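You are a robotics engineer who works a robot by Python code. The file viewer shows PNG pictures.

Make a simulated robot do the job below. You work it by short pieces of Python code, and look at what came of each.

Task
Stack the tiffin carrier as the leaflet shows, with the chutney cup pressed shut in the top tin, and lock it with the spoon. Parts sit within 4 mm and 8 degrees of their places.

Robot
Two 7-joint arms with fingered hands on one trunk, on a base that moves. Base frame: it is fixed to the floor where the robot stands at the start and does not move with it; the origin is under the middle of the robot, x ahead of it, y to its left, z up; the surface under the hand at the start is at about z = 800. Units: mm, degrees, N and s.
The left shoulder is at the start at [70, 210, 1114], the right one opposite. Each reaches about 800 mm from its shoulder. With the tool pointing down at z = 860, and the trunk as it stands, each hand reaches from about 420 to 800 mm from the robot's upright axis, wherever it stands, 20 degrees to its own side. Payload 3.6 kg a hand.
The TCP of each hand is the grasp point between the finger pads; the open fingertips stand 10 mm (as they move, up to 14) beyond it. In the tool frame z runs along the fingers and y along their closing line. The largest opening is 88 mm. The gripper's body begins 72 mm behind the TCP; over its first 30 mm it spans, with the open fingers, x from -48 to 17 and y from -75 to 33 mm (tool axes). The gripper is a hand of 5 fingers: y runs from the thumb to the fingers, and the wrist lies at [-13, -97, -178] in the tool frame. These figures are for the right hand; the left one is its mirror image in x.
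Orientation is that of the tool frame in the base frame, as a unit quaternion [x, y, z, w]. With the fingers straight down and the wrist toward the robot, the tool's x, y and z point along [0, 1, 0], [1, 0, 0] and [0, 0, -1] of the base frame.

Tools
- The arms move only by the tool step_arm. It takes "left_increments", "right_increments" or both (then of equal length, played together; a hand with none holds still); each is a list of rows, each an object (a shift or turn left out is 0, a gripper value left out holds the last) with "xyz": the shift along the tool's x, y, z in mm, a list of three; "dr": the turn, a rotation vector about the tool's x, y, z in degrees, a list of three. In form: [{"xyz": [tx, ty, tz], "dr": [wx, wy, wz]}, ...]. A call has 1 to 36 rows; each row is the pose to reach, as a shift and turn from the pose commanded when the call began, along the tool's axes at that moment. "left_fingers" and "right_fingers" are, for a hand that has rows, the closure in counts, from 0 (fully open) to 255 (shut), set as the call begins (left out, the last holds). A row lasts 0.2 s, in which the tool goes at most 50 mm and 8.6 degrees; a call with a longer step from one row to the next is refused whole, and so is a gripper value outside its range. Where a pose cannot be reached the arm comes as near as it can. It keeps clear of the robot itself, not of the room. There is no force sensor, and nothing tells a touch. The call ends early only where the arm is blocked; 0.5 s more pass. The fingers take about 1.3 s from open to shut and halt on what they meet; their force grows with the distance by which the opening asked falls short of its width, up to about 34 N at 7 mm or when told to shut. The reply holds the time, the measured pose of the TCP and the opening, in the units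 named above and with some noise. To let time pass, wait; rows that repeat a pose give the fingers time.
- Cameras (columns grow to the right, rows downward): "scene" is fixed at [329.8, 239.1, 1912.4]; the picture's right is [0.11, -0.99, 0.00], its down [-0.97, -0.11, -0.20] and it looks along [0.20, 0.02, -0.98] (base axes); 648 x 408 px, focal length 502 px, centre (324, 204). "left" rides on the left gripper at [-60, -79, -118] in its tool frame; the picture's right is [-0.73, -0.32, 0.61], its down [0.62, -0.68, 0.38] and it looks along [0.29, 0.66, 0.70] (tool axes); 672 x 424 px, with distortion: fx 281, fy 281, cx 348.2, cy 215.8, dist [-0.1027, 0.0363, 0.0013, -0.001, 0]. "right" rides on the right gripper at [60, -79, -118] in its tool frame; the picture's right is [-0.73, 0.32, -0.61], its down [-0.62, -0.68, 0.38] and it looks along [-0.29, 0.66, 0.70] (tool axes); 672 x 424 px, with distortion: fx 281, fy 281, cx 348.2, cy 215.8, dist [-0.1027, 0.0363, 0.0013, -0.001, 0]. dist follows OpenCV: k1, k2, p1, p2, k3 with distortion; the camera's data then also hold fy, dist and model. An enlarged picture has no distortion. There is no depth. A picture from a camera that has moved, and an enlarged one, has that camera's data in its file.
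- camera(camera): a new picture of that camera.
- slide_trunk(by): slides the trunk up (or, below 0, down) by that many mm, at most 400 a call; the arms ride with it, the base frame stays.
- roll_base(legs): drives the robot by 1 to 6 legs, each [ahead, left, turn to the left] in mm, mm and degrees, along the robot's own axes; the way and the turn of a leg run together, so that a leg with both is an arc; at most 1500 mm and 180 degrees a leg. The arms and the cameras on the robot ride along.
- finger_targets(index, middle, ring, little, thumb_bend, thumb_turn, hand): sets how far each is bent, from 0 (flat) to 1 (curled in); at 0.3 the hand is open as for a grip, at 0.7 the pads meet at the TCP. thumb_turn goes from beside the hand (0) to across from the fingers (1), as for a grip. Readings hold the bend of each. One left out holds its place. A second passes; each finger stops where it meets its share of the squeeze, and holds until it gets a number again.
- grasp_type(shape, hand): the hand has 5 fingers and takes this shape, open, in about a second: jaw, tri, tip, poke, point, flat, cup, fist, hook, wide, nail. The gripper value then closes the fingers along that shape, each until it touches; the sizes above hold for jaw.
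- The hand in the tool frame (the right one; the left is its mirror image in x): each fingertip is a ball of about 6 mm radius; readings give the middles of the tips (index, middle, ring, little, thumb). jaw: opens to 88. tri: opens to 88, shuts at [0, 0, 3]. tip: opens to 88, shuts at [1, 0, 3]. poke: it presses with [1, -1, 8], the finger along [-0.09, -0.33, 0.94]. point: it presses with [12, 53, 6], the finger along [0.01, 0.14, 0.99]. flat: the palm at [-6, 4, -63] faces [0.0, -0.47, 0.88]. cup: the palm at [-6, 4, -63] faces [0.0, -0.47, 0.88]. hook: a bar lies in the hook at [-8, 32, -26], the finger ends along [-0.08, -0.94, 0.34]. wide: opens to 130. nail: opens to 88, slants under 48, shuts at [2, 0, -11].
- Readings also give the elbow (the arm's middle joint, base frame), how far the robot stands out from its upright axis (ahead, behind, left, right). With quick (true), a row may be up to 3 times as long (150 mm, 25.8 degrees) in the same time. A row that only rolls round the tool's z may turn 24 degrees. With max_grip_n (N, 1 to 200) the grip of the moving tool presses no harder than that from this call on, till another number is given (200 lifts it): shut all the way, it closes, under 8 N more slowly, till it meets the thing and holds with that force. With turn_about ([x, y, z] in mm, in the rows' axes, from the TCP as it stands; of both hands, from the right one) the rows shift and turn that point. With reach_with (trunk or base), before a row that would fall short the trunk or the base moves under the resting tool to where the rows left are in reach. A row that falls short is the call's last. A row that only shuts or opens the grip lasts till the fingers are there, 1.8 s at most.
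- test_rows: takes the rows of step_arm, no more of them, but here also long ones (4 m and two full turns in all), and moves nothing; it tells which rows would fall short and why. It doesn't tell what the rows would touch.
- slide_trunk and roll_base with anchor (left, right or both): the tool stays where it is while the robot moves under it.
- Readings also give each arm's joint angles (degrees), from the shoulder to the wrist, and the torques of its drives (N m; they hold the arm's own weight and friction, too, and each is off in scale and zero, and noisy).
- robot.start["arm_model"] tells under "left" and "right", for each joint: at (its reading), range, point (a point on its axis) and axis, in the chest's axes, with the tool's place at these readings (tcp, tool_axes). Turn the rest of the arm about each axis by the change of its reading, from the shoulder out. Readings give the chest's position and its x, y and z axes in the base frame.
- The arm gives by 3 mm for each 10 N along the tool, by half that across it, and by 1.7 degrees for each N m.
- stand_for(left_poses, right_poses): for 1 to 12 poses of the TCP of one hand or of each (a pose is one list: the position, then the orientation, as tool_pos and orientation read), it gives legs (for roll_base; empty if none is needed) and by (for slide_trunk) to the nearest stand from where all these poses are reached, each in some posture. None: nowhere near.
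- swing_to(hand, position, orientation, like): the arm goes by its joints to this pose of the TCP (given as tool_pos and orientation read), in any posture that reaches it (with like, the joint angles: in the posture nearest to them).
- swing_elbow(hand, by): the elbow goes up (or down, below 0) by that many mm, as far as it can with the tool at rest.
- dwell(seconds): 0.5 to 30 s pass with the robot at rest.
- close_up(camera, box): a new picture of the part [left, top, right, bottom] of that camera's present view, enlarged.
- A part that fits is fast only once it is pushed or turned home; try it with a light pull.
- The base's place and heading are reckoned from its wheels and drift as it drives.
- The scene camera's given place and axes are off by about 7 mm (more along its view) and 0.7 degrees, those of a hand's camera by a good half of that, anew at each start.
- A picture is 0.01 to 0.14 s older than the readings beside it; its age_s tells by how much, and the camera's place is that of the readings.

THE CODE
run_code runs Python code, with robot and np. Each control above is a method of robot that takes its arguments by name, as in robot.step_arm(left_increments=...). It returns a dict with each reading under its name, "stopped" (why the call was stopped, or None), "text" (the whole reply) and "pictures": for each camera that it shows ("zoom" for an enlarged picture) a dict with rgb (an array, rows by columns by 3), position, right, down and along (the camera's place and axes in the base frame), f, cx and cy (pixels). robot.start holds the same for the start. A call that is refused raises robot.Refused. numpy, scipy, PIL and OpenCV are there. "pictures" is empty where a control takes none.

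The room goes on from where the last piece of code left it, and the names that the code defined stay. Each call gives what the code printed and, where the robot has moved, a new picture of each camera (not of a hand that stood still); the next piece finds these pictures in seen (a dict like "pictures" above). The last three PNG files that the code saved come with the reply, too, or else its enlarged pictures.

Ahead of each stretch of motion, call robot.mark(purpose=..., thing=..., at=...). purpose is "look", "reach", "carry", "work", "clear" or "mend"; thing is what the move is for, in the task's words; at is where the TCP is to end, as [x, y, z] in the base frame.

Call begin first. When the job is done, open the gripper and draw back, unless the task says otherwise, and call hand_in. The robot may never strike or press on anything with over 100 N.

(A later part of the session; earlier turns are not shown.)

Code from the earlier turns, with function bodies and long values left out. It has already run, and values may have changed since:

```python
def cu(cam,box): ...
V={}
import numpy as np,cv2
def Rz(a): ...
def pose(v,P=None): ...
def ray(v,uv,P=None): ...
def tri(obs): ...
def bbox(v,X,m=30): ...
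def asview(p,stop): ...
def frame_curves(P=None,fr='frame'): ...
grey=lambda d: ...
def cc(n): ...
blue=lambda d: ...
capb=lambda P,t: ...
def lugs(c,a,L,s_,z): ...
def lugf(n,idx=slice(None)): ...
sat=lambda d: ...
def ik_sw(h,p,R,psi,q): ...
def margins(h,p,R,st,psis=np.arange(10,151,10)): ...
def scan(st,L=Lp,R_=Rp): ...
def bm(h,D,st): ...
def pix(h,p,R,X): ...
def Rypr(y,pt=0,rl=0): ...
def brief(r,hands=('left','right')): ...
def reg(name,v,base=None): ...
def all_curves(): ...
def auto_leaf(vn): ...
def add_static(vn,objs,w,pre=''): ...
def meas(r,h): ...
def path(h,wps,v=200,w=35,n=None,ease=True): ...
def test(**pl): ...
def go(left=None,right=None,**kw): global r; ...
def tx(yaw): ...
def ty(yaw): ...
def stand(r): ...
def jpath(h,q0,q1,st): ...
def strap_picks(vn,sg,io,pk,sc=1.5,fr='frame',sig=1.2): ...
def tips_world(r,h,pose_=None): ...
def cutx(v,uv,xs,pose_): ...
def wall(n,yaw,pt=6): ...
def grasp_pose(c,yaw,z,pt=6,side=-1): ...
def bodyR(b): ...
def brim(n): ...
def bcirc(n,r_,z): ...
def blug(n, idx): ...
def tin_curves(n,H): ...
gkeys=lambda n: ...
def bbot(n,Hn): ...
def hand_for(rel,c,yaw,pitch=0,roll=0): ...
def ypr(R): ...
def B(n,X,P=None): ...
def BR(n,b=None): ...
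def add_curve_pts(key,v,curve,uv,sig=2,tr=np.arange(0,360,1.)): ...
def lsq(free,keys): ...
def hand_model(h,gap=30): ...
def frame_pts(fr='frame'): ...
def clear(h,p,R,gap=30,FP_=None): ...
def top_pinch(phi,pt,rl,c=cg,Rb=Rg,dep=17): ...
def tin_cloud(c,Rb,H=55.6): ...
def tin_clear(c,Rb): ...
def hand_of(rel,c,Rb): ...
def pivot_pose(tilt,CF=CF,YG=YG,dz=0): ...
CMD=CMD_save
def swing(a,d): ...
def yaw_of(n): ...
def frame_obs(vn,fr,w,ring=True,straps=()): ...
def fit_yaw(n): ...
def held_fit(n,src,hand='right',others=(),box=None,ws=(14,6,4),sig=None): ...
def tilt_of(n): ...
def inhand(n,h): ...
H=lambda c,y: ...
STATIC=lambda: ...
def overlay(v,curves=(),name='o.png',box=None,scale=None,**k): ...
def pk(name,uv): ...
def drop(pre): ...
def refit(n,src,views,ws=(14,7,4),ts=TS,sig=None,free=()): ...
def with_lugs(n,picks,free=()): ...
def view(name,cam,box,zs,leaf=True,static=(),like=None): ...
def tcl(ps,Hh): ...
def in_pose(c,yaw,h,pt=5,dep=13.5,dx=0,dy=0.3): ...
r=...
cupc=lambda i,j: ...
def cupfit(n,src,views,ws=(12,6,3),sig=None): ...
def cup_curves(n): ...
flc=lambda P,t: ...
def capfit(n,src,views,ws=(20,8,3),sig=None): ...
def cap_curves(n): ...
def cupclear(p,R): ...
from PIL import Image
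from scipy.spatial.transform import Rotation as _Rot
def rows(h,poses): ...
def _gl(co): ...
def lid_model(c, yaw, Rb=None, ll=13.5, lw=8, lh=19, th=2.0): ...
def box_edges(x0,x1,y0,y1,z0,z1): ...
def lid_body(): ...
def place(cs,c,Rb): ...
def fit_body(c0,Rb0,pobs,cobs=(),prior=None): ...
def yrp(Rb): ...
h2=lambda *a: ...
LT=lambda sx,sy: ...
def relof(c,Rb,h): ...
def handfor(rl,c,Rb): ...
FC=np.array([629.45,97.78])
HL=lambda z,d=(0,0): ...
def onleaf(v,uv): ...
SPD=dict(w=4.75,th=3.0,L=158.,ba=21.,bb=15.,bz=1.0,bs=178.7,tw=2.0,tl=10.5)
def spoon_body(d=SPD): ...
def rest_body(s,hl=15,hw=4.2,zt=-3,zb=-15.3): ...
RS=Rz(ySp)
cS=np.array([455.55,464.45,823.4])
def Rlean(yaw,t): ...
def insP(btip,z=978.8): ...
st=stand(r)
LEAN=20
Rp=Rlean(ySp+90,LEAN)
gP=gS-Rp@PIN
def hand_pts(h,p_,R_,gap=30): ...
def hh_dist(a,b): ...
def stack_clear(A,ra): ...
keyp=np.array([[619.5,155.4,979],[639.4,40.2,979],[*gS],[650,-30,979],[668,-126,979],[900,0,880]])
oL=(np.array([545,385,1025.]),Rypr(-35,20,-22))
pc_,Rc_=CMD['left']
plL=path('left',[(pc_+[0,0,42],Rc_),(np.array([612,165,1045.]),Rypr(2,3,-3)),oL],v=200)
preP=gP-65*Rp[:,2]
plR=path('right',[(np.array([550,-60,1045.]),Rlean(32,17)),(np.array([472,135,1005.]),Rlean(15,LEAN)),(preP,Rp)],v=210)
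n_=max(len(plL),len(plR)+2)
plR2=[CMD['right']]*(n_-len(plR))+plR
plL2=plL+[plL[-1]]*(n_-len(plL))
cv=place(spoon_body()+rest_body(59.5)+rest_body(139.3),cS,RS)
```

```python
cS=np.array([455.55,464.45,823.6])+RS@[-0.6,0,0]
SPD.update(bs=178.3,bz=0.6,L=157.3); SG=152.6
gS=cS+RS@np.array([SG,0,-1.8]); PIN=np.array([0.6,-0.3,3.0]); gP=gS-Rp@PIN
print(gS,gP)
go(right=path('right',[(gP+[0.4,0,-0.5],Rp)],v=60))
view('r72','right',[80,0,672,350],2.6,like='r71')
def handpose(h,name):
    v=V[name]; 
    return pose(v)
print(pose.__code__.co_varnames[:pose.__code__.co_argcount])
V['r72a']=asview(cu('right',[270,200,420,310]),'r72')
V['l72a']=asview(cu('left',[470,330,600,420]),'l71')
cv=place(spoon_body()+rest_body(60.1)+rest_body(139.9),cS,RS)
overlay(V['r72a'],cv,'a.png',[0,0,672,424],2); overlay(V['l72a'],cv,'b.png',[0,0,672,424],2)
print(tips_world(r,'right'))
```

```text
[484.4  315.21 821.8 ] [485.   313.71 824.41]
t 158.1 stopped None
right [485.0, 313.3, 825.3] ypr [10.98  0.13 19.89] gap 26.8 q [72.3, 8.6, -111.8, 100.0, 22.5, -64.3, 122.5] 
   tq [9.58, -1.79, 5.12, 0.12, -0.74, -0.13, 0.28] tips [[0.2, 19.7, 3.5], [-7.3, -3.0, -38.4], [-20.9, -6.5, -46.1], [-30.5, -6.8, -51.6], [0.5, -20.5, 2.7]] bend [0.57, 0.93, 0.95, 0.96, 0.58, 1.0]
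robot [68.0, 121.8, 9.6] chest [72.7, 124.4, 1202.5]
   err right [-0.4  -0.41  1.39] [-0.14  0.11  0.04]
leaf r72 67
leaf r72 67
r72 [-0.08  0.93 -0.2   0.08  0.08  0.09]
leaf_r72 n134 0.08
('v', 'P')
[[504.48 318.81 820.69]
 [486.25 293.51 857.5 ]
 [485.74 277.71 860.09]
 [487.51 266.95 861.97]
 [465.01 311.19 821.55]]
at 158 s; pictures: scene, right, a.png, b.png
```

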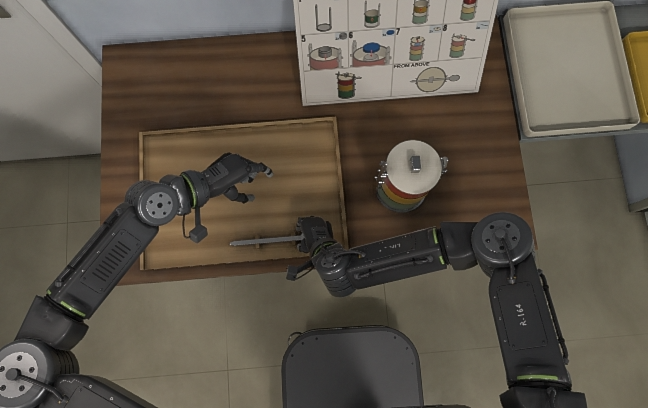

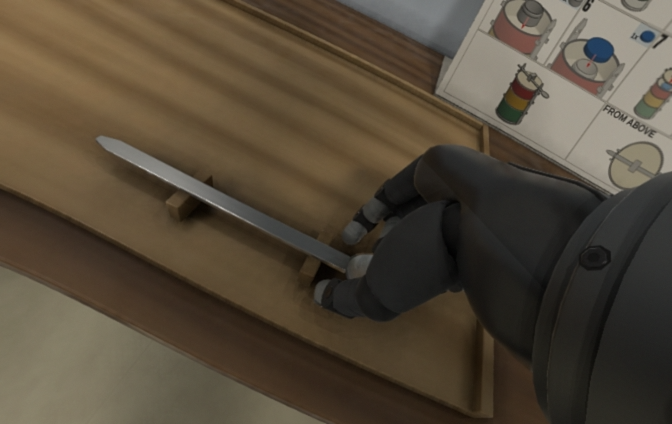

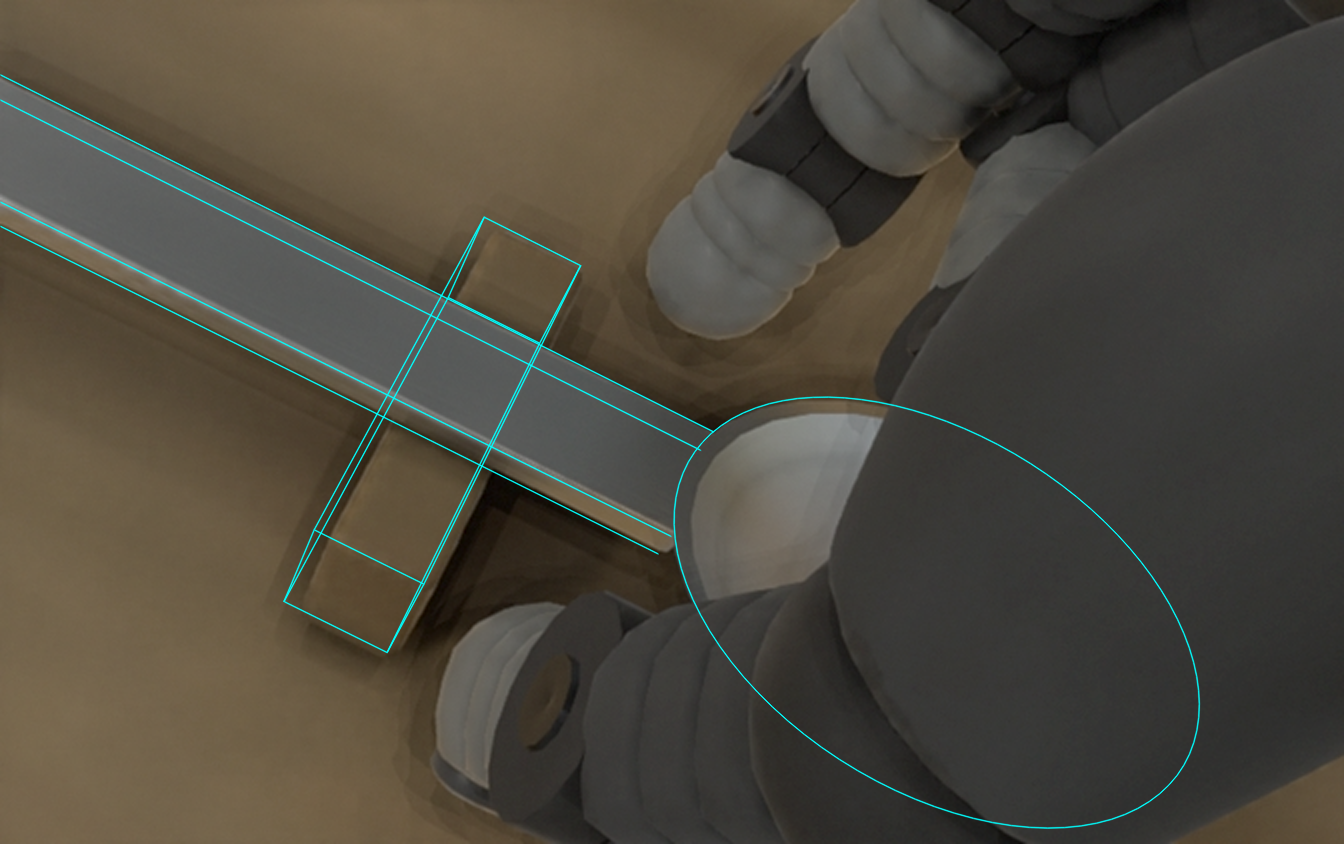

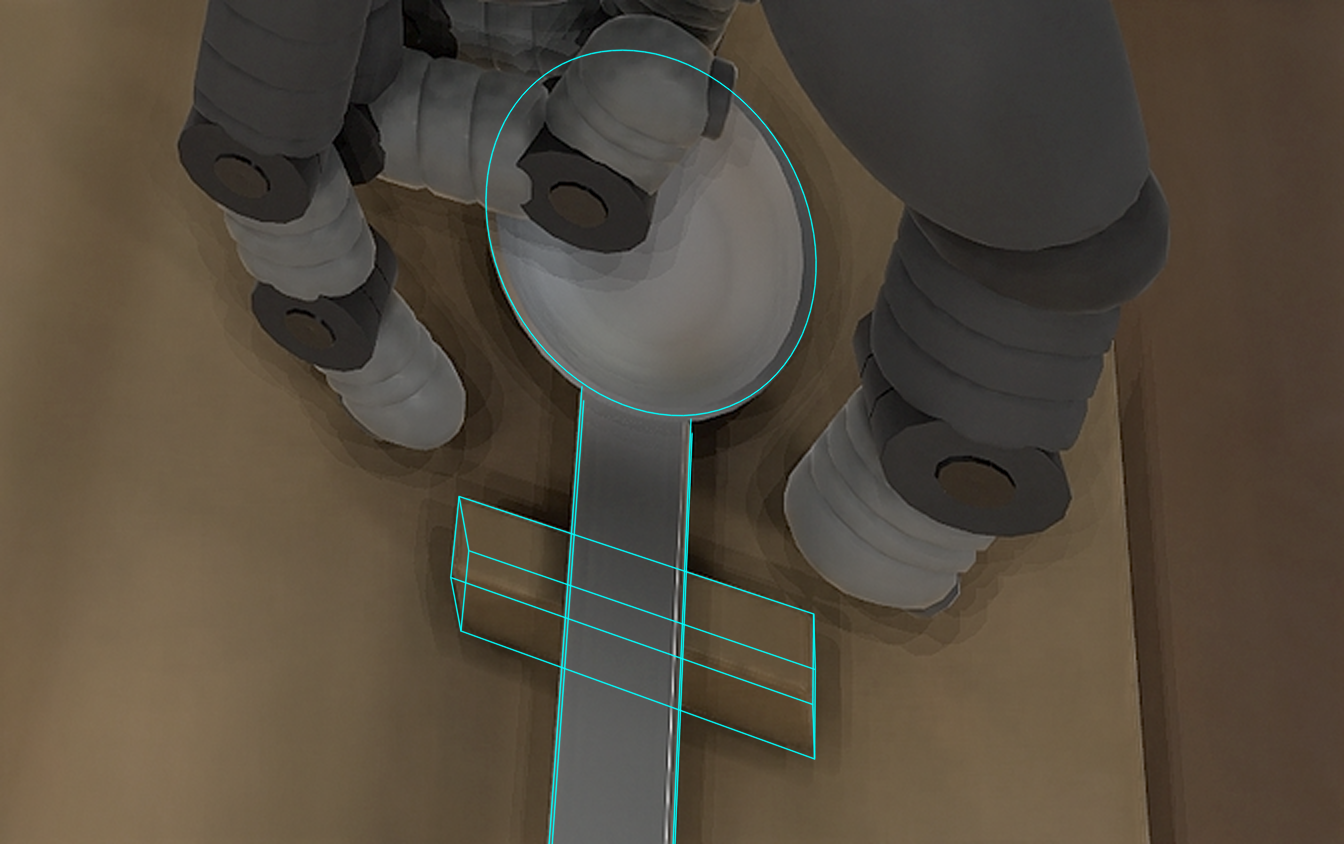

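```python
for nm,a_,b_ in (('index',(718,268),(408,392)),('thumb',(520,700),(872,520))):
    X_,e_=tri([(V['r72a'],h2(*a_)),(V['l72a'],h2(*b_))]); print(nm,X_,e_,RS.T@(X_-cS))
pT=np.array([484.92,313.7,825.1])
tips_=pT+np.array([[0.2,19.7,3.5],[0.5,-20.5,2.7]])@Rp.T
print(tips_,(tips_-cS)@RS)
def ball(v,c,rad):
    o=v['position']; d=(c-o)/np.linalg.norm(c-o); e1=np.cross(d,[0,0,1.]); e1/=np.linalg.norm(e1); e2=np.cross(d,e1); a=np.radians(np.arange(0,361,10))
    return c+rad*(np.outer(np.cos(a),e1)+np.outer(np.sin(a),e2))
for nm,f_ in (('r72a','a.png'),('l72a','b.png')):
    overlay(V[nm],[ball(V[nm],tips_[0],6),ball(V[nm],tips_[1],7)],f_,[150,60,600,400],2)
```

```text
index [505.07 317.92 820.2 ] [0.38, 0.38] [153.86  20.81  -3.4 ]
thumb [465.03 310.36 822.34] [0.5, 0.5] [153.69 -19.94  -1.26]
[[504.   318.8  821.88]
 [464.53 311.18 822.73]] [[152.8   19.92  -1.72]
 [152.79 -20.28  -0.87]]
at 158 s; pictures: a.png, b.png
```

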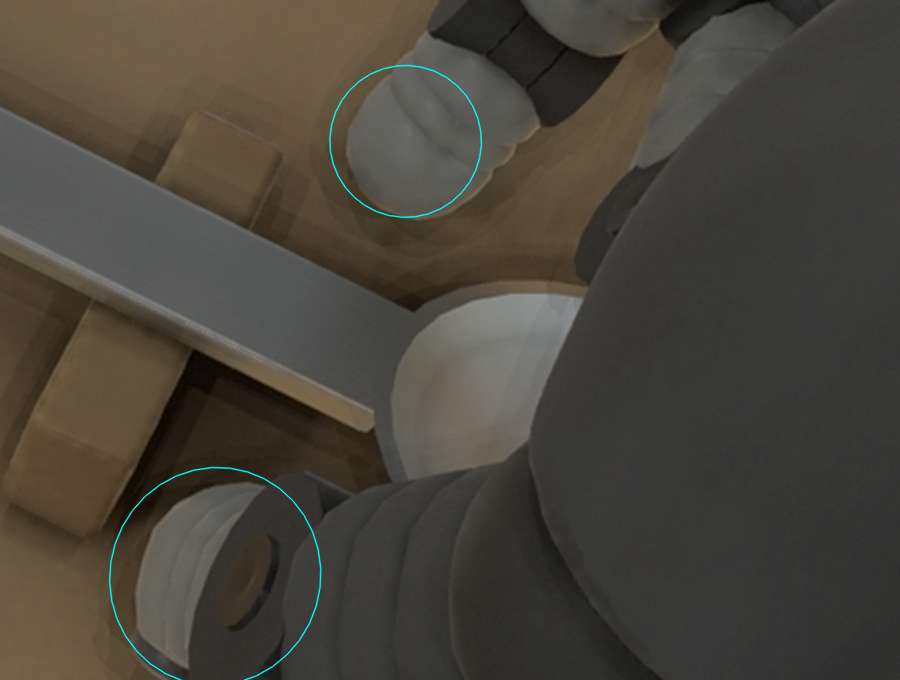

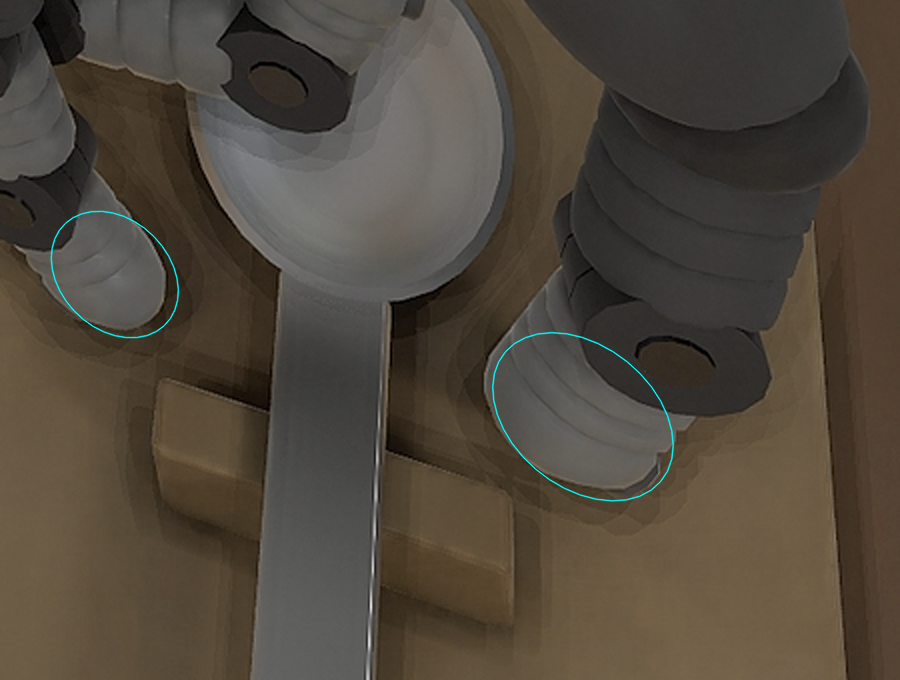

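```python
go(right=[CMD['right']]*4,right_fingers=255,max_grip_n=16)
view('r73','right',[80,0,672,350],2.6,like='r72')
V['r73a']=asview(cu('right',[270,200,420,310]),'r73')
V['l73a']=asview(cu('left',[470,330,600,420]),'l71')
V['r73b']=asview(cu('right',[80,120,230,230]),'r73')
overlay(V['r73a'],cv,'a.png',[0,0,672,424],2); overlay(V['l73a'],cv,'b.png',[0,0,672,424],2); overlay(V['r73b'],cv,'c.png',[0,0,672,424],2)
```

```text
t 160.6 stopped None
right [485.0, 313.3, 825.1] ypr [10.98  0.13 19.89] gap 4.9 q [72.3, 8.6, -111.8, 100.0, 22.5, -64.3, 122.5] 
   tq [10.17, -1.57, 4.83, 0.85, -0.66, -0.04, 0.2] tips [[3.4, -2.3, -2.4], [-6.3, -1.9, -48.1], [-20.2, -6.6, -54.1], [-31.1, -5.4, -57.1], [-3.3, 5.4, -2.9]] bend [0.75, 0.99, 1.0, 1.0, 0.77, 1.0]
robot [68.0, 121.8, 9.6] chest [72.7, 124.4, 1202.5]
   err right [-0.4  -0.41  1.19] [-0.14  0.11  0.04]
leaf r73 67
leaf r73 67
r73 [-0.13  0.96 -0.23  0.08  0.08  0.1 ]
leaf_r73 n134 0.08
at 161 s; pictures: scene, right, a.png, b.png, c.png
```

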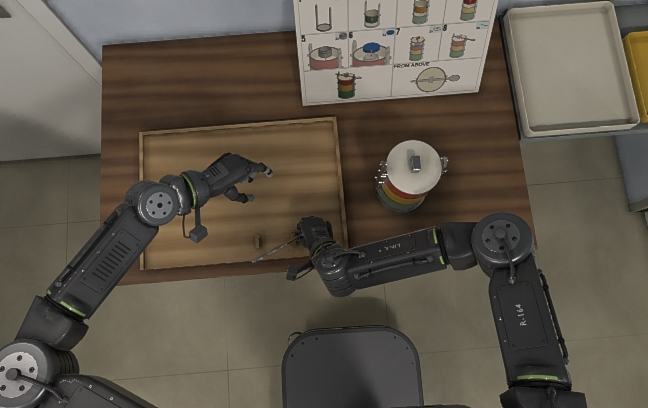

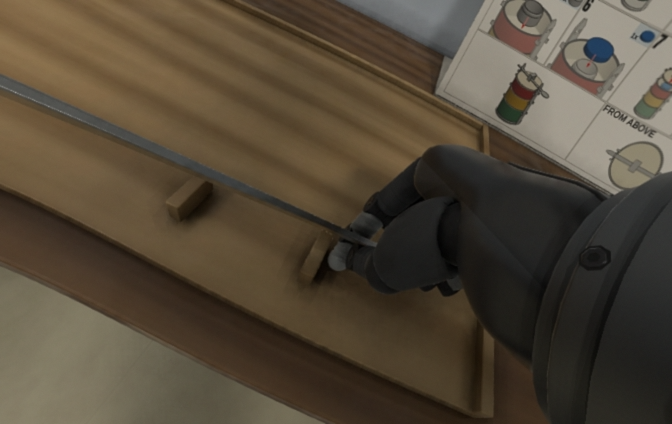

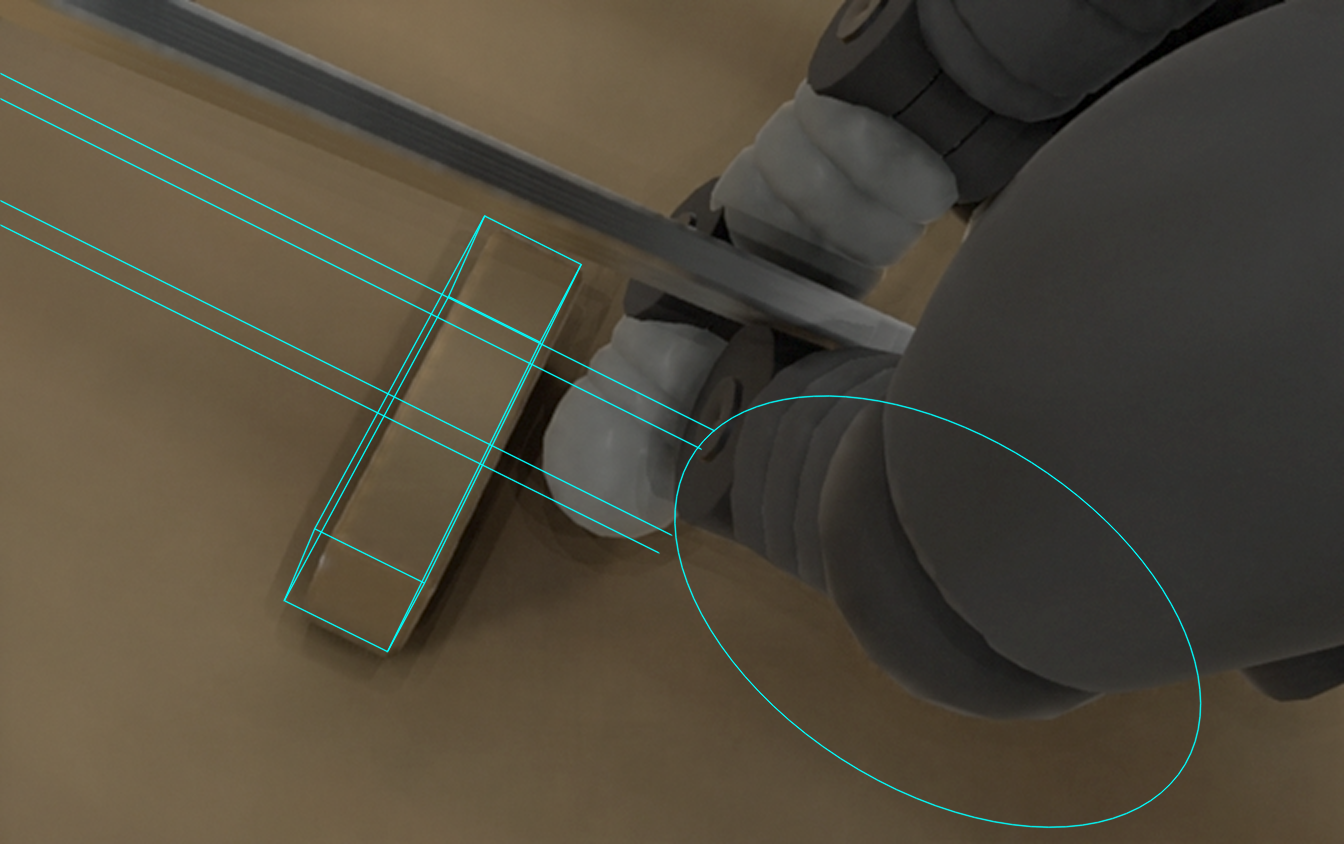

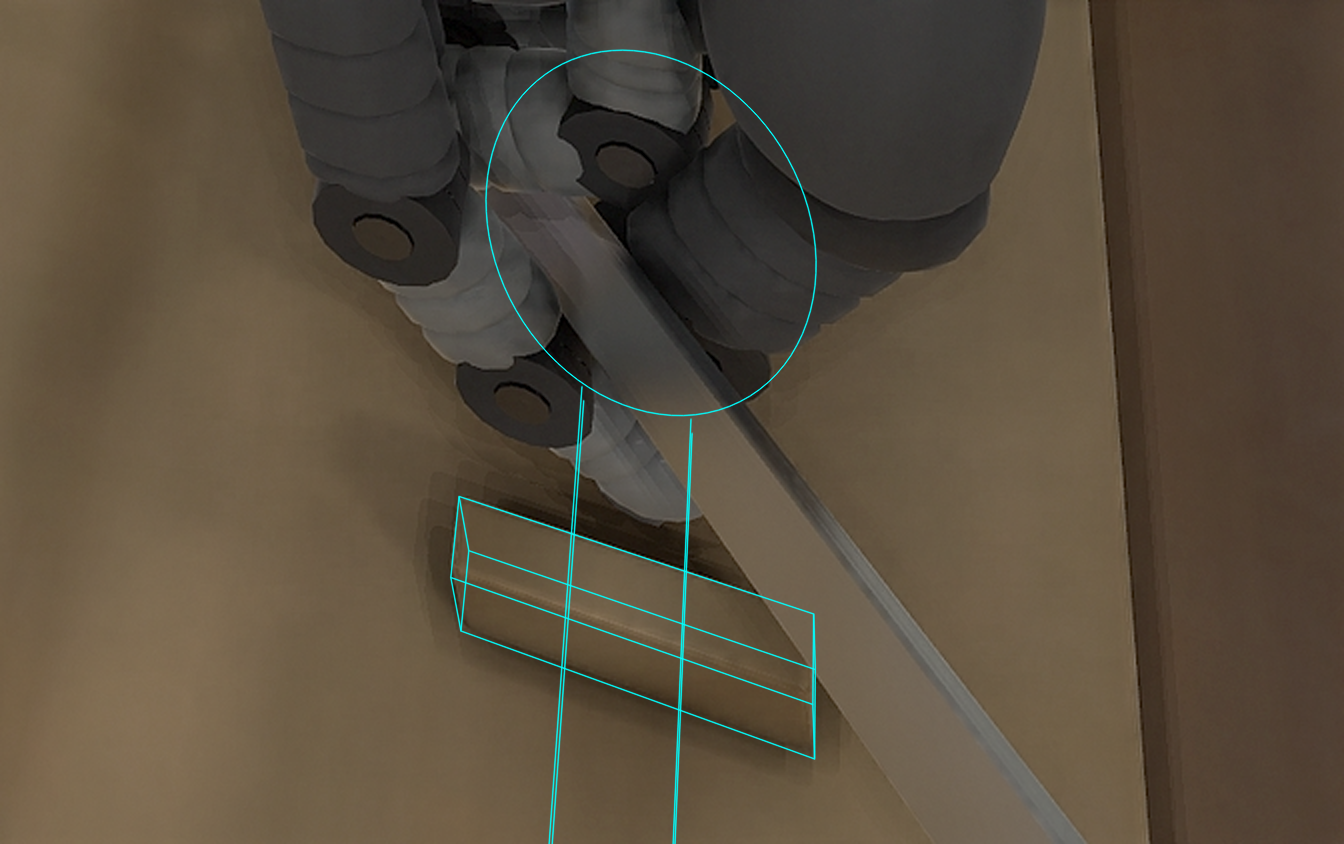

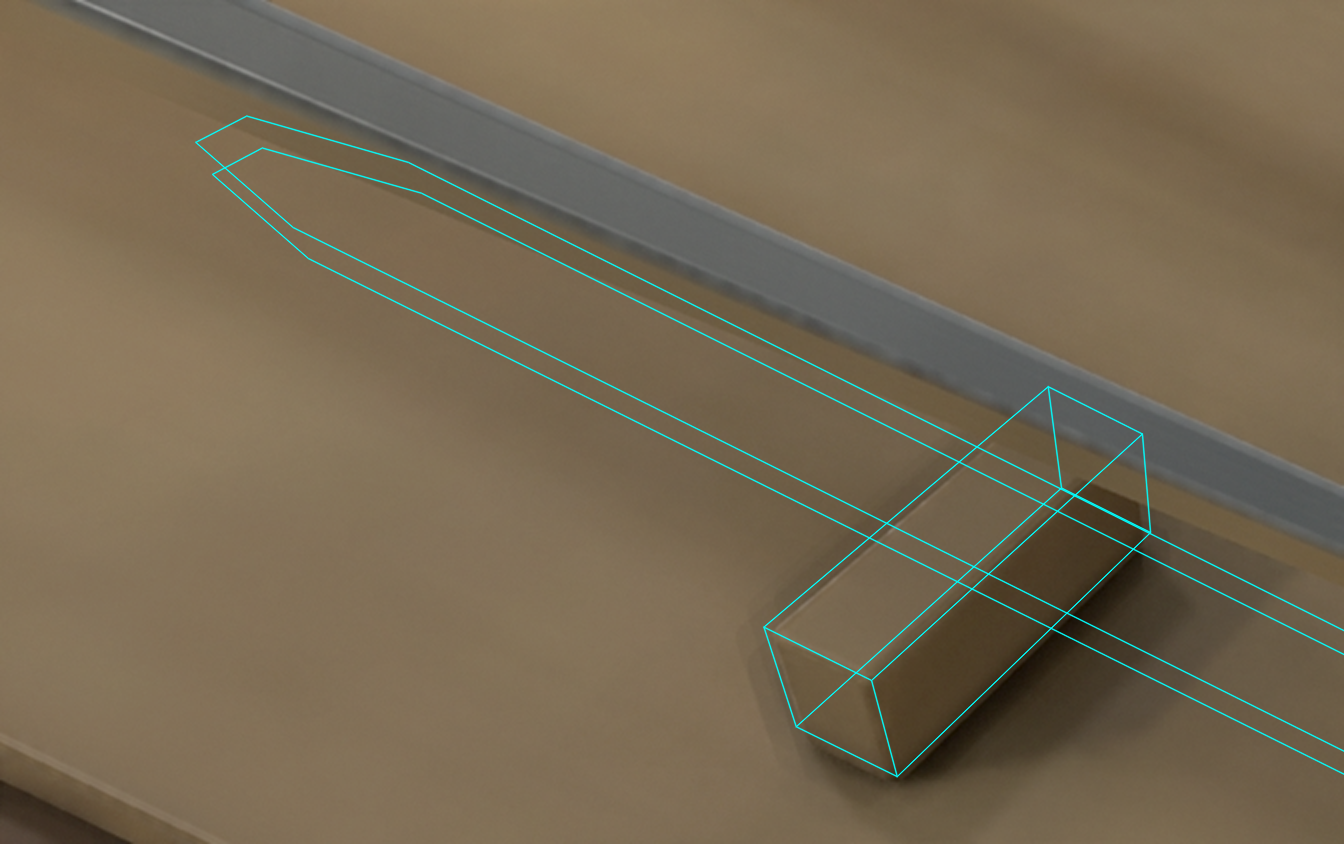

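```python
V['s73']=asview(cu('scene',[236,200,344,278]),'s0')
Image.fromarray(V['s73']['rgb']).resize((1296,816),Image.LANCZOS).save('a.png')
V['l73b']=asview(cu('left',[450,290,672,424]),'l71')
Image.fromarray(V['l73b']['rgb']).resize((1344,848),Image.LANCZOS).save('b.png')
V['r73c']=asview(cu('right',[300,170,500,320]),'r73')
Image.fromarray(V['r73c']['rgb']).resize((1344,848),Image.LANCZOS).save('c.png')
```

```text
at 161 s; pictures: a.png, b.png, c.png
```

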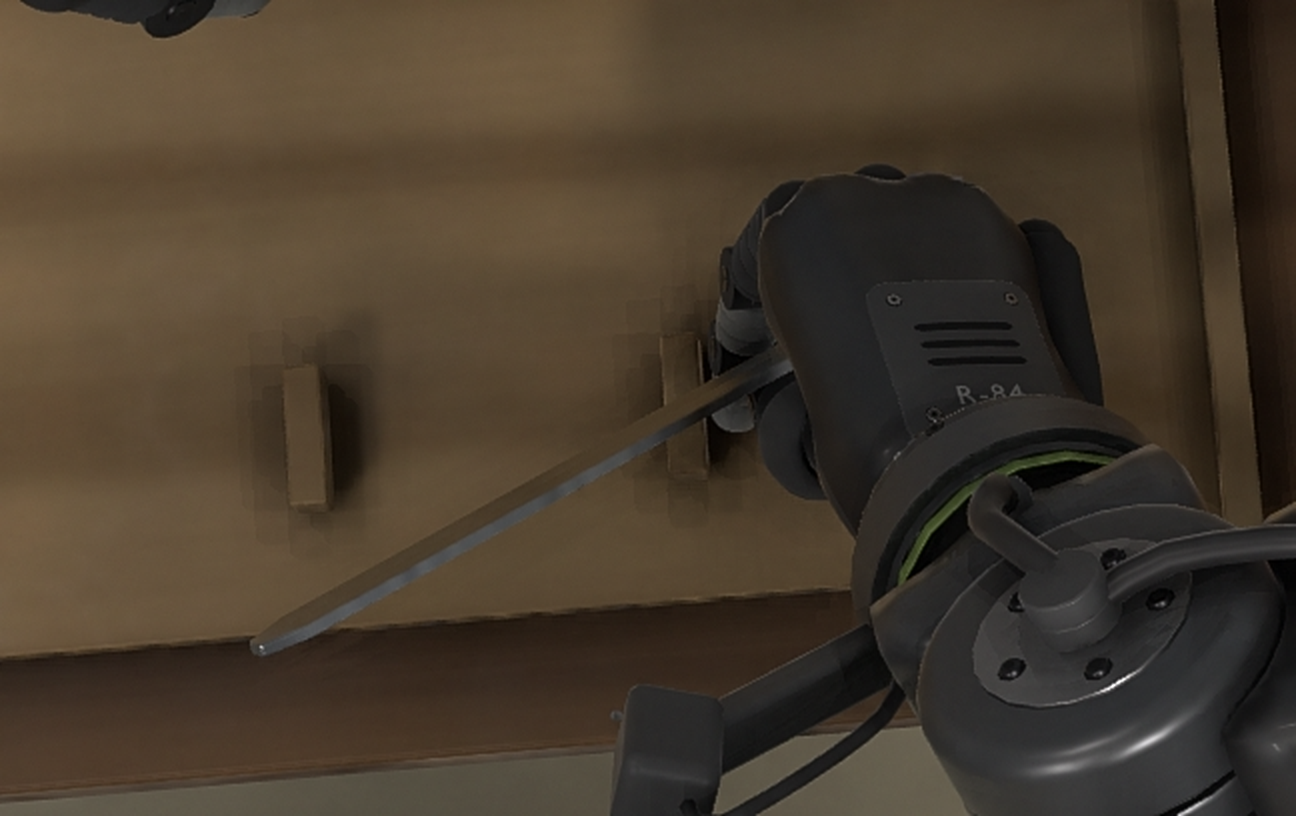

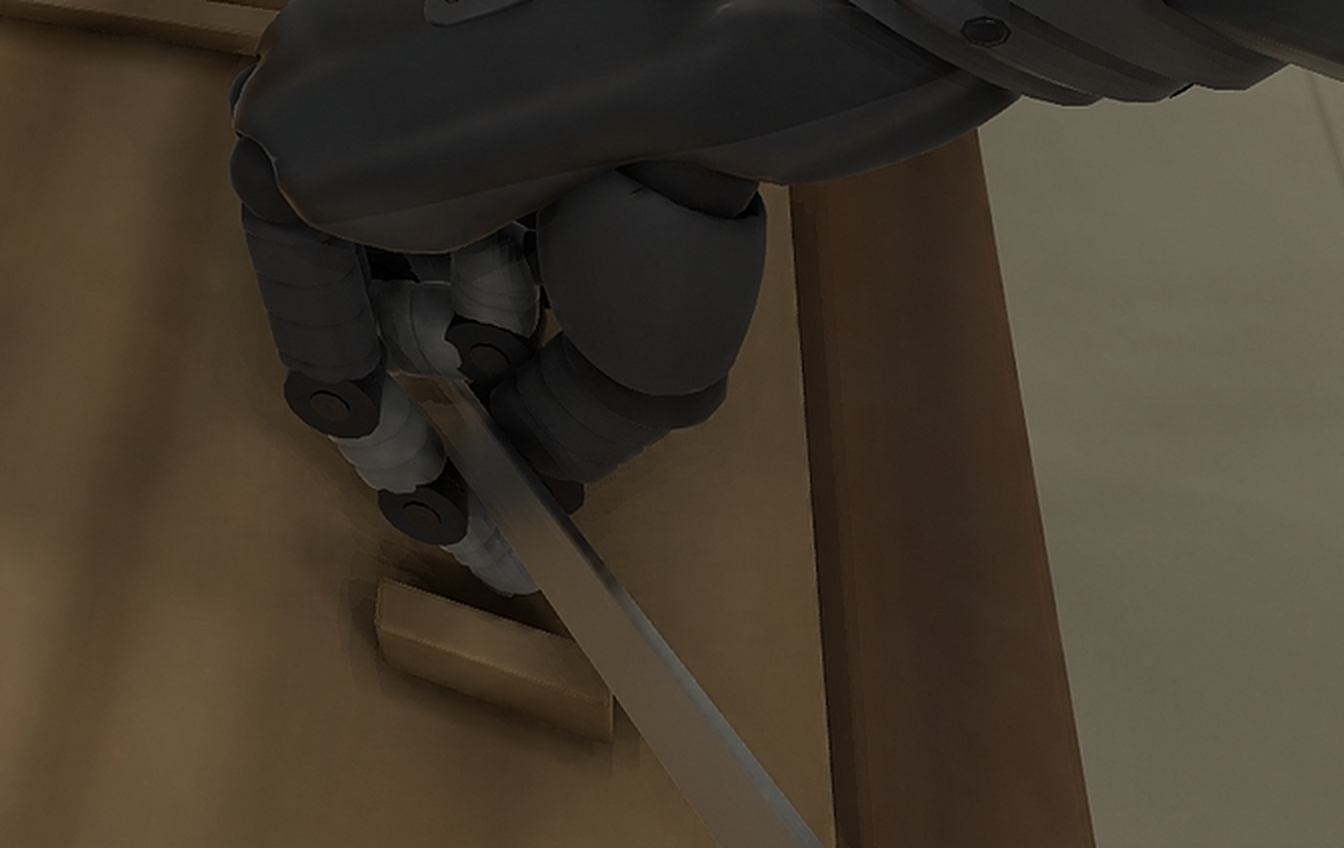

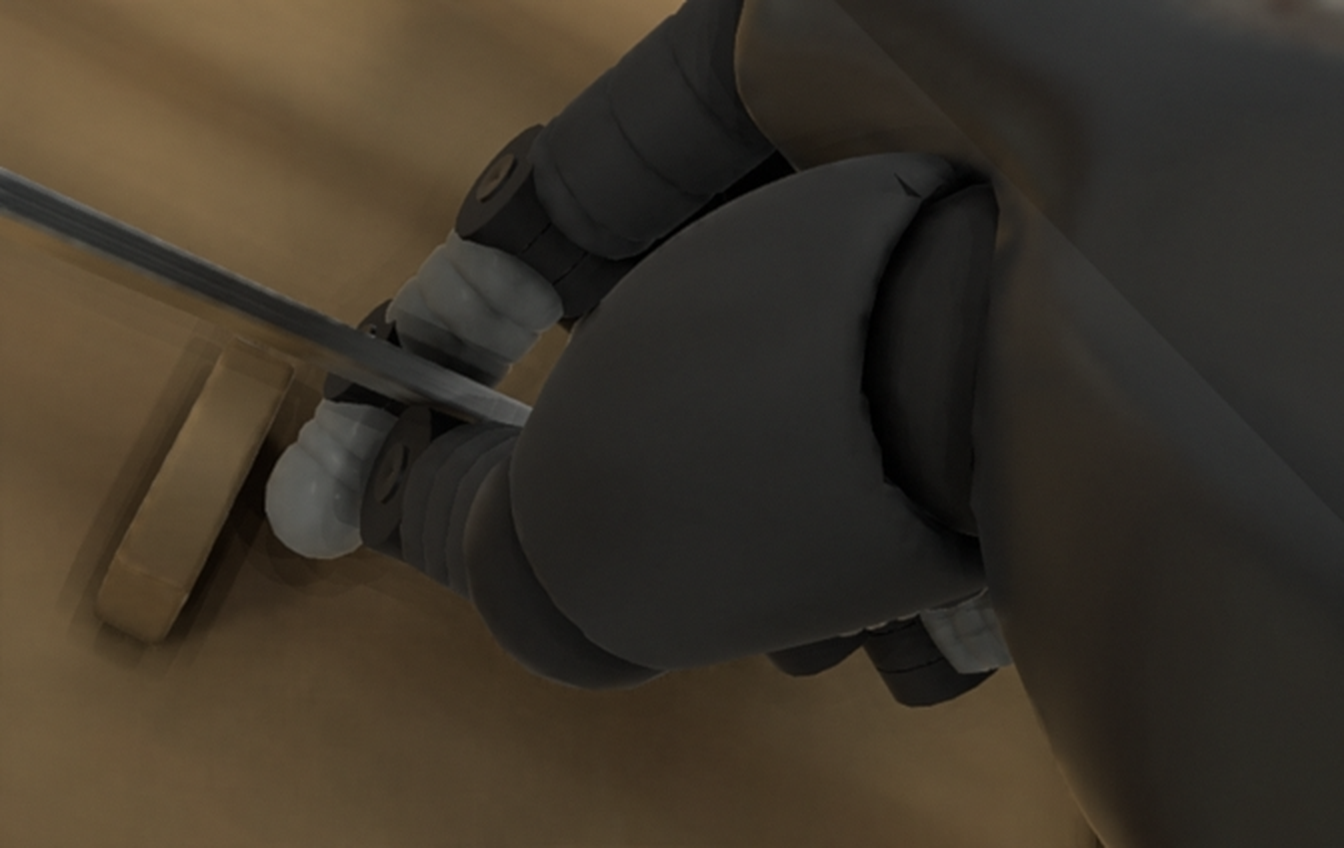

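```python
V['r73d']=asview(cu('right',[0,40,170,170]),'r73')
Image.fromarray(V['r73d']['rgb']).resize((1344,848),Image.LANCZOS).save('a.png')
V['s73b']=asview(cu('scene',[246,228,311,269]),'s0')
Image.fromarray(V['s73b']['rgb']).resize((1296,816),Image.LANCZOS).save('b.png')
def plane_of(v,u1,u2):
    o,d1=ray(V[v],h2(*u1)); o,d2=ray(V[v],h2(*u2)); n=np.cross(np.ravel(d1),np.ravel(d2)); return n/np.linalg.norm(n),o
pls=[plane_of('s73',(330,617),(790,366)),plane_of('l73a',(640,295),(1075,845)),plane_of('r73a',(130,5),(880,330))]
N_=np.array([p[0] for p in pls]); print(np.linalg.svd(N_)[1]); dS=np.linalg.svd(N_)[2][-1]; print(dS)
o,d=ray(V['s73'],h2(258,648)); d=np.ravel(d)
for n,o2 in pls[1:]: print(o+d*((o2-o)@n)/(d@n))
```

```text
[1.56 0.75 0.01]
[ 0.57 -0.65 -0.51]
[412.7  394.23 920.27]
[413.5  395.68 910.76]
at 161 s; pictures: a.png, b.png
```

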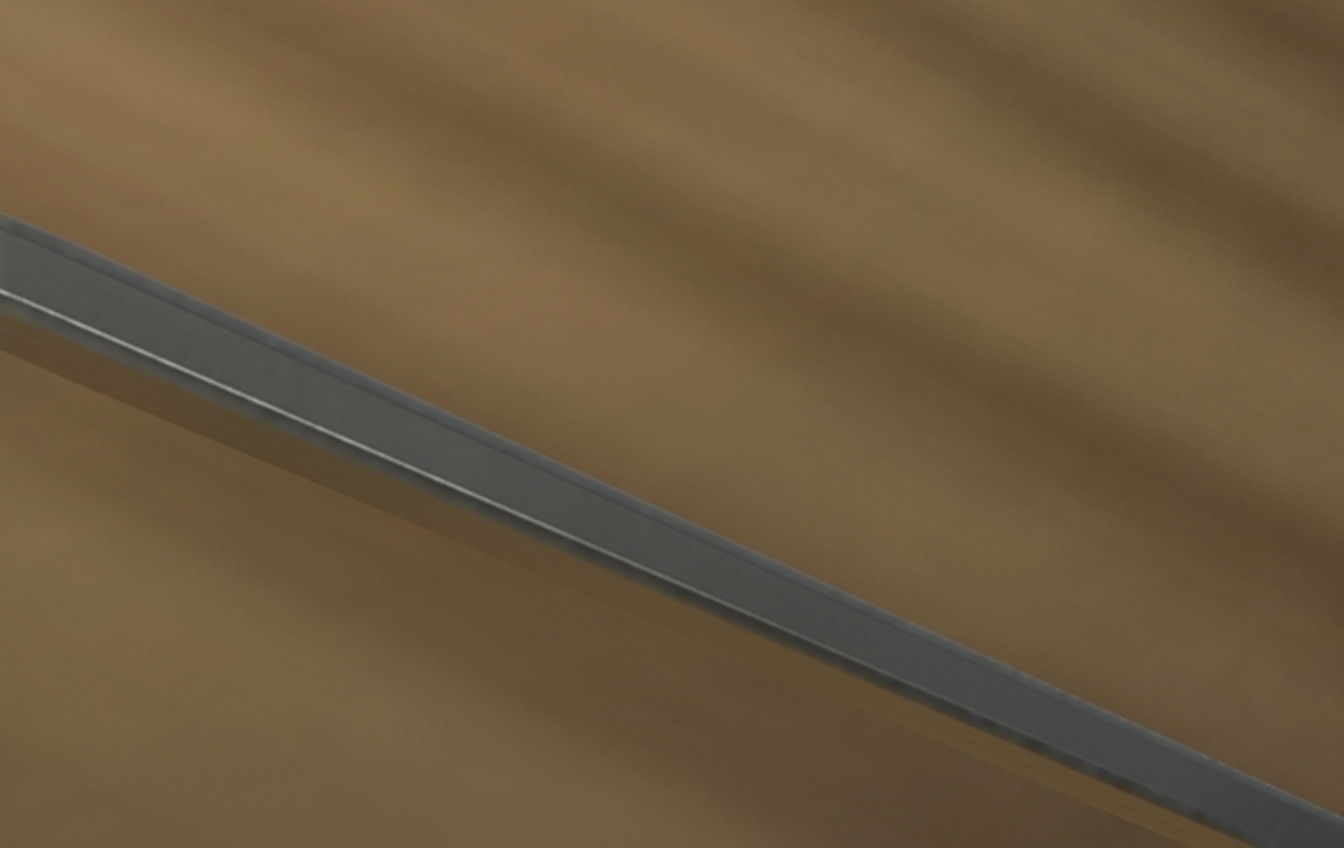

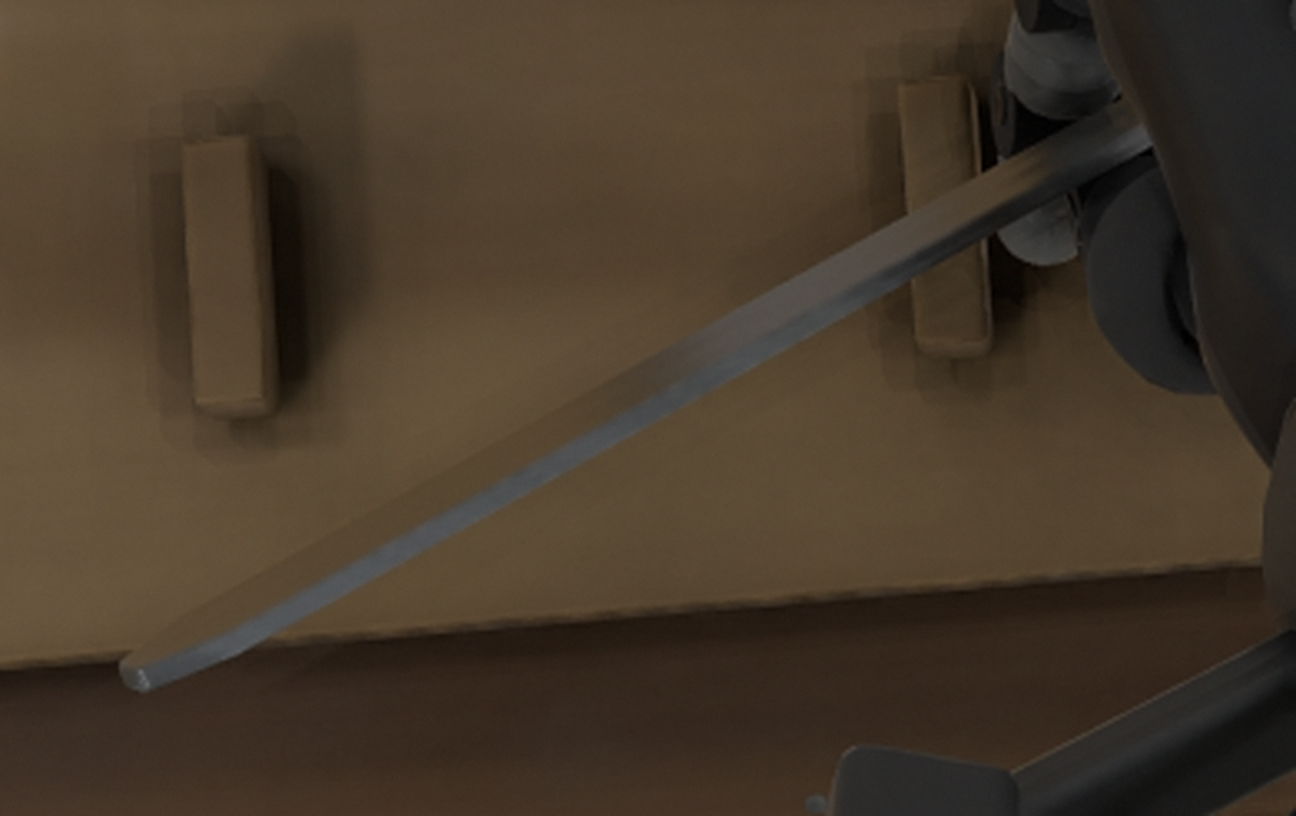

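```python
def hline(y,z,s0=-40,s1=200): return np.array([[s0,y,z],[s1,y,z]],float)
w_,t_=4.75,3.0
# guess: top face toward +x; the raised edge is the thumb side (y=-w)
d0=np.array([0.57,-0.65,-0.51]); d0/=np.linalg.norm(d0)
y0=np.cross([0,0,1.],d0); y0/=np.linalg.norm(y0); z0=np.cross(d0,y0)
Rg=np.c_[d0,y0,z0]@_Rot.from_euler('x',-75,degrees=True).as_matrix(); print(Rg)
cobs=[('l73a',hline(-w_,-t_),h2((655,290),(850,538),(1085,843))),('l73a',hline(w_,0),h2((640,425),(790,640),(932,843))),
      ('r73a',hline(-w_,0),h2((190,0),(600,195),(915,328))),('r73d',hline(-w_,0),h2((0,213),(700,530),(1340,817))),('r73d',hline(w_,-t_),h2((0,350),(500,562),(1170,843))),('r73d',hline(-w_,-t_),h2((0,312),(500,535),(1260,848))),
      ('s73b',hline(-w_,-t_),h2((280,633),(700,397),(1080,185))),('s73b',hline(w_,0),h2((240,600),(700,335),(1000,160)))]
pobs=[('s73b',(0,0,-1.5),h2(133,673))]
c1,R1=fit_body([413,395,915],Rg,pobs,cobs)
print(c1,R1,yrp(R1))
cv=place(spoon_body(),c1,R1)
overlay(V['l73b'],cv,'a.png',[0,0,672,424],2); overlay(V['r73c'],cv,'b.png',[0,0,672,424],2); overlay(V['s73'],cv,'c.png',[0,0,648,408],2)
print('bowl low',cv[2][:,2].min())
pT=np.array([484.9,313.7,825.0])
for s in (0,60,120,130,140,150,157,178,199): print(s,c1+R1@[s,0,-1.5],Rp.T@(c1+R1@[s,0,-1.5]-pT))
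print(Rp.T@R1)
```

```text
[[ 0.57 -0.13  0.81]
 [-0.65  0.54  0.54]
 [-0.51 -0.83  0.22]]
res [ 0.17  0.44 -0.29 -0.12 -0.33  0.34  0.34  0.38 -0.17  0.27 -0.13  0.13  0.2   0.09 -0.55 -0.19  0.09 -0.11  0.51 -0.03 -0.1  -0.27 -0.28  1.69  0.66 -0.21]
[414.64 396.35 910.4 ] [[ 0.57  0.16  0.81]
 [-0.66  0.68  0.32]
 [-0.5  -0.71  0.49]] [-49.25  30.03 -55.42]
bowl low 806.4671335179344
0 [413.42 395.87 909.66] [117.52 -54.58 -47.33]
60 [447.33 356.52 879.63] [ 64.89 -28.76 -34.52]
120 [481.24 317.17 849.6 ] [ 12.27  -2.93 -21.72]
130 [486.89 310.61 844.6 ] [  3.5    1.37 -19.58]
140 [492.55 304.06 839.59] [ -5.27   5.68 -17.45]
150 [498.2  297.5  834.59] [-14.04   9.98 -15.31]
157 [502.15 292.91 831.08] [-20.18  12.99 -13.82]
178 [514.02 279.14 820.57] [-38.6   22.03  -9.34]
199 [525.89 265.36 810.06] [-57.01  31.07  -4.86]
[[-0.88  0.36  0.32]
 [ 0.43  0.29  0.86]
 [ 0.21  0.89 -0.41]]
at 161 s; pictures: a.png, b.png, c.png
```

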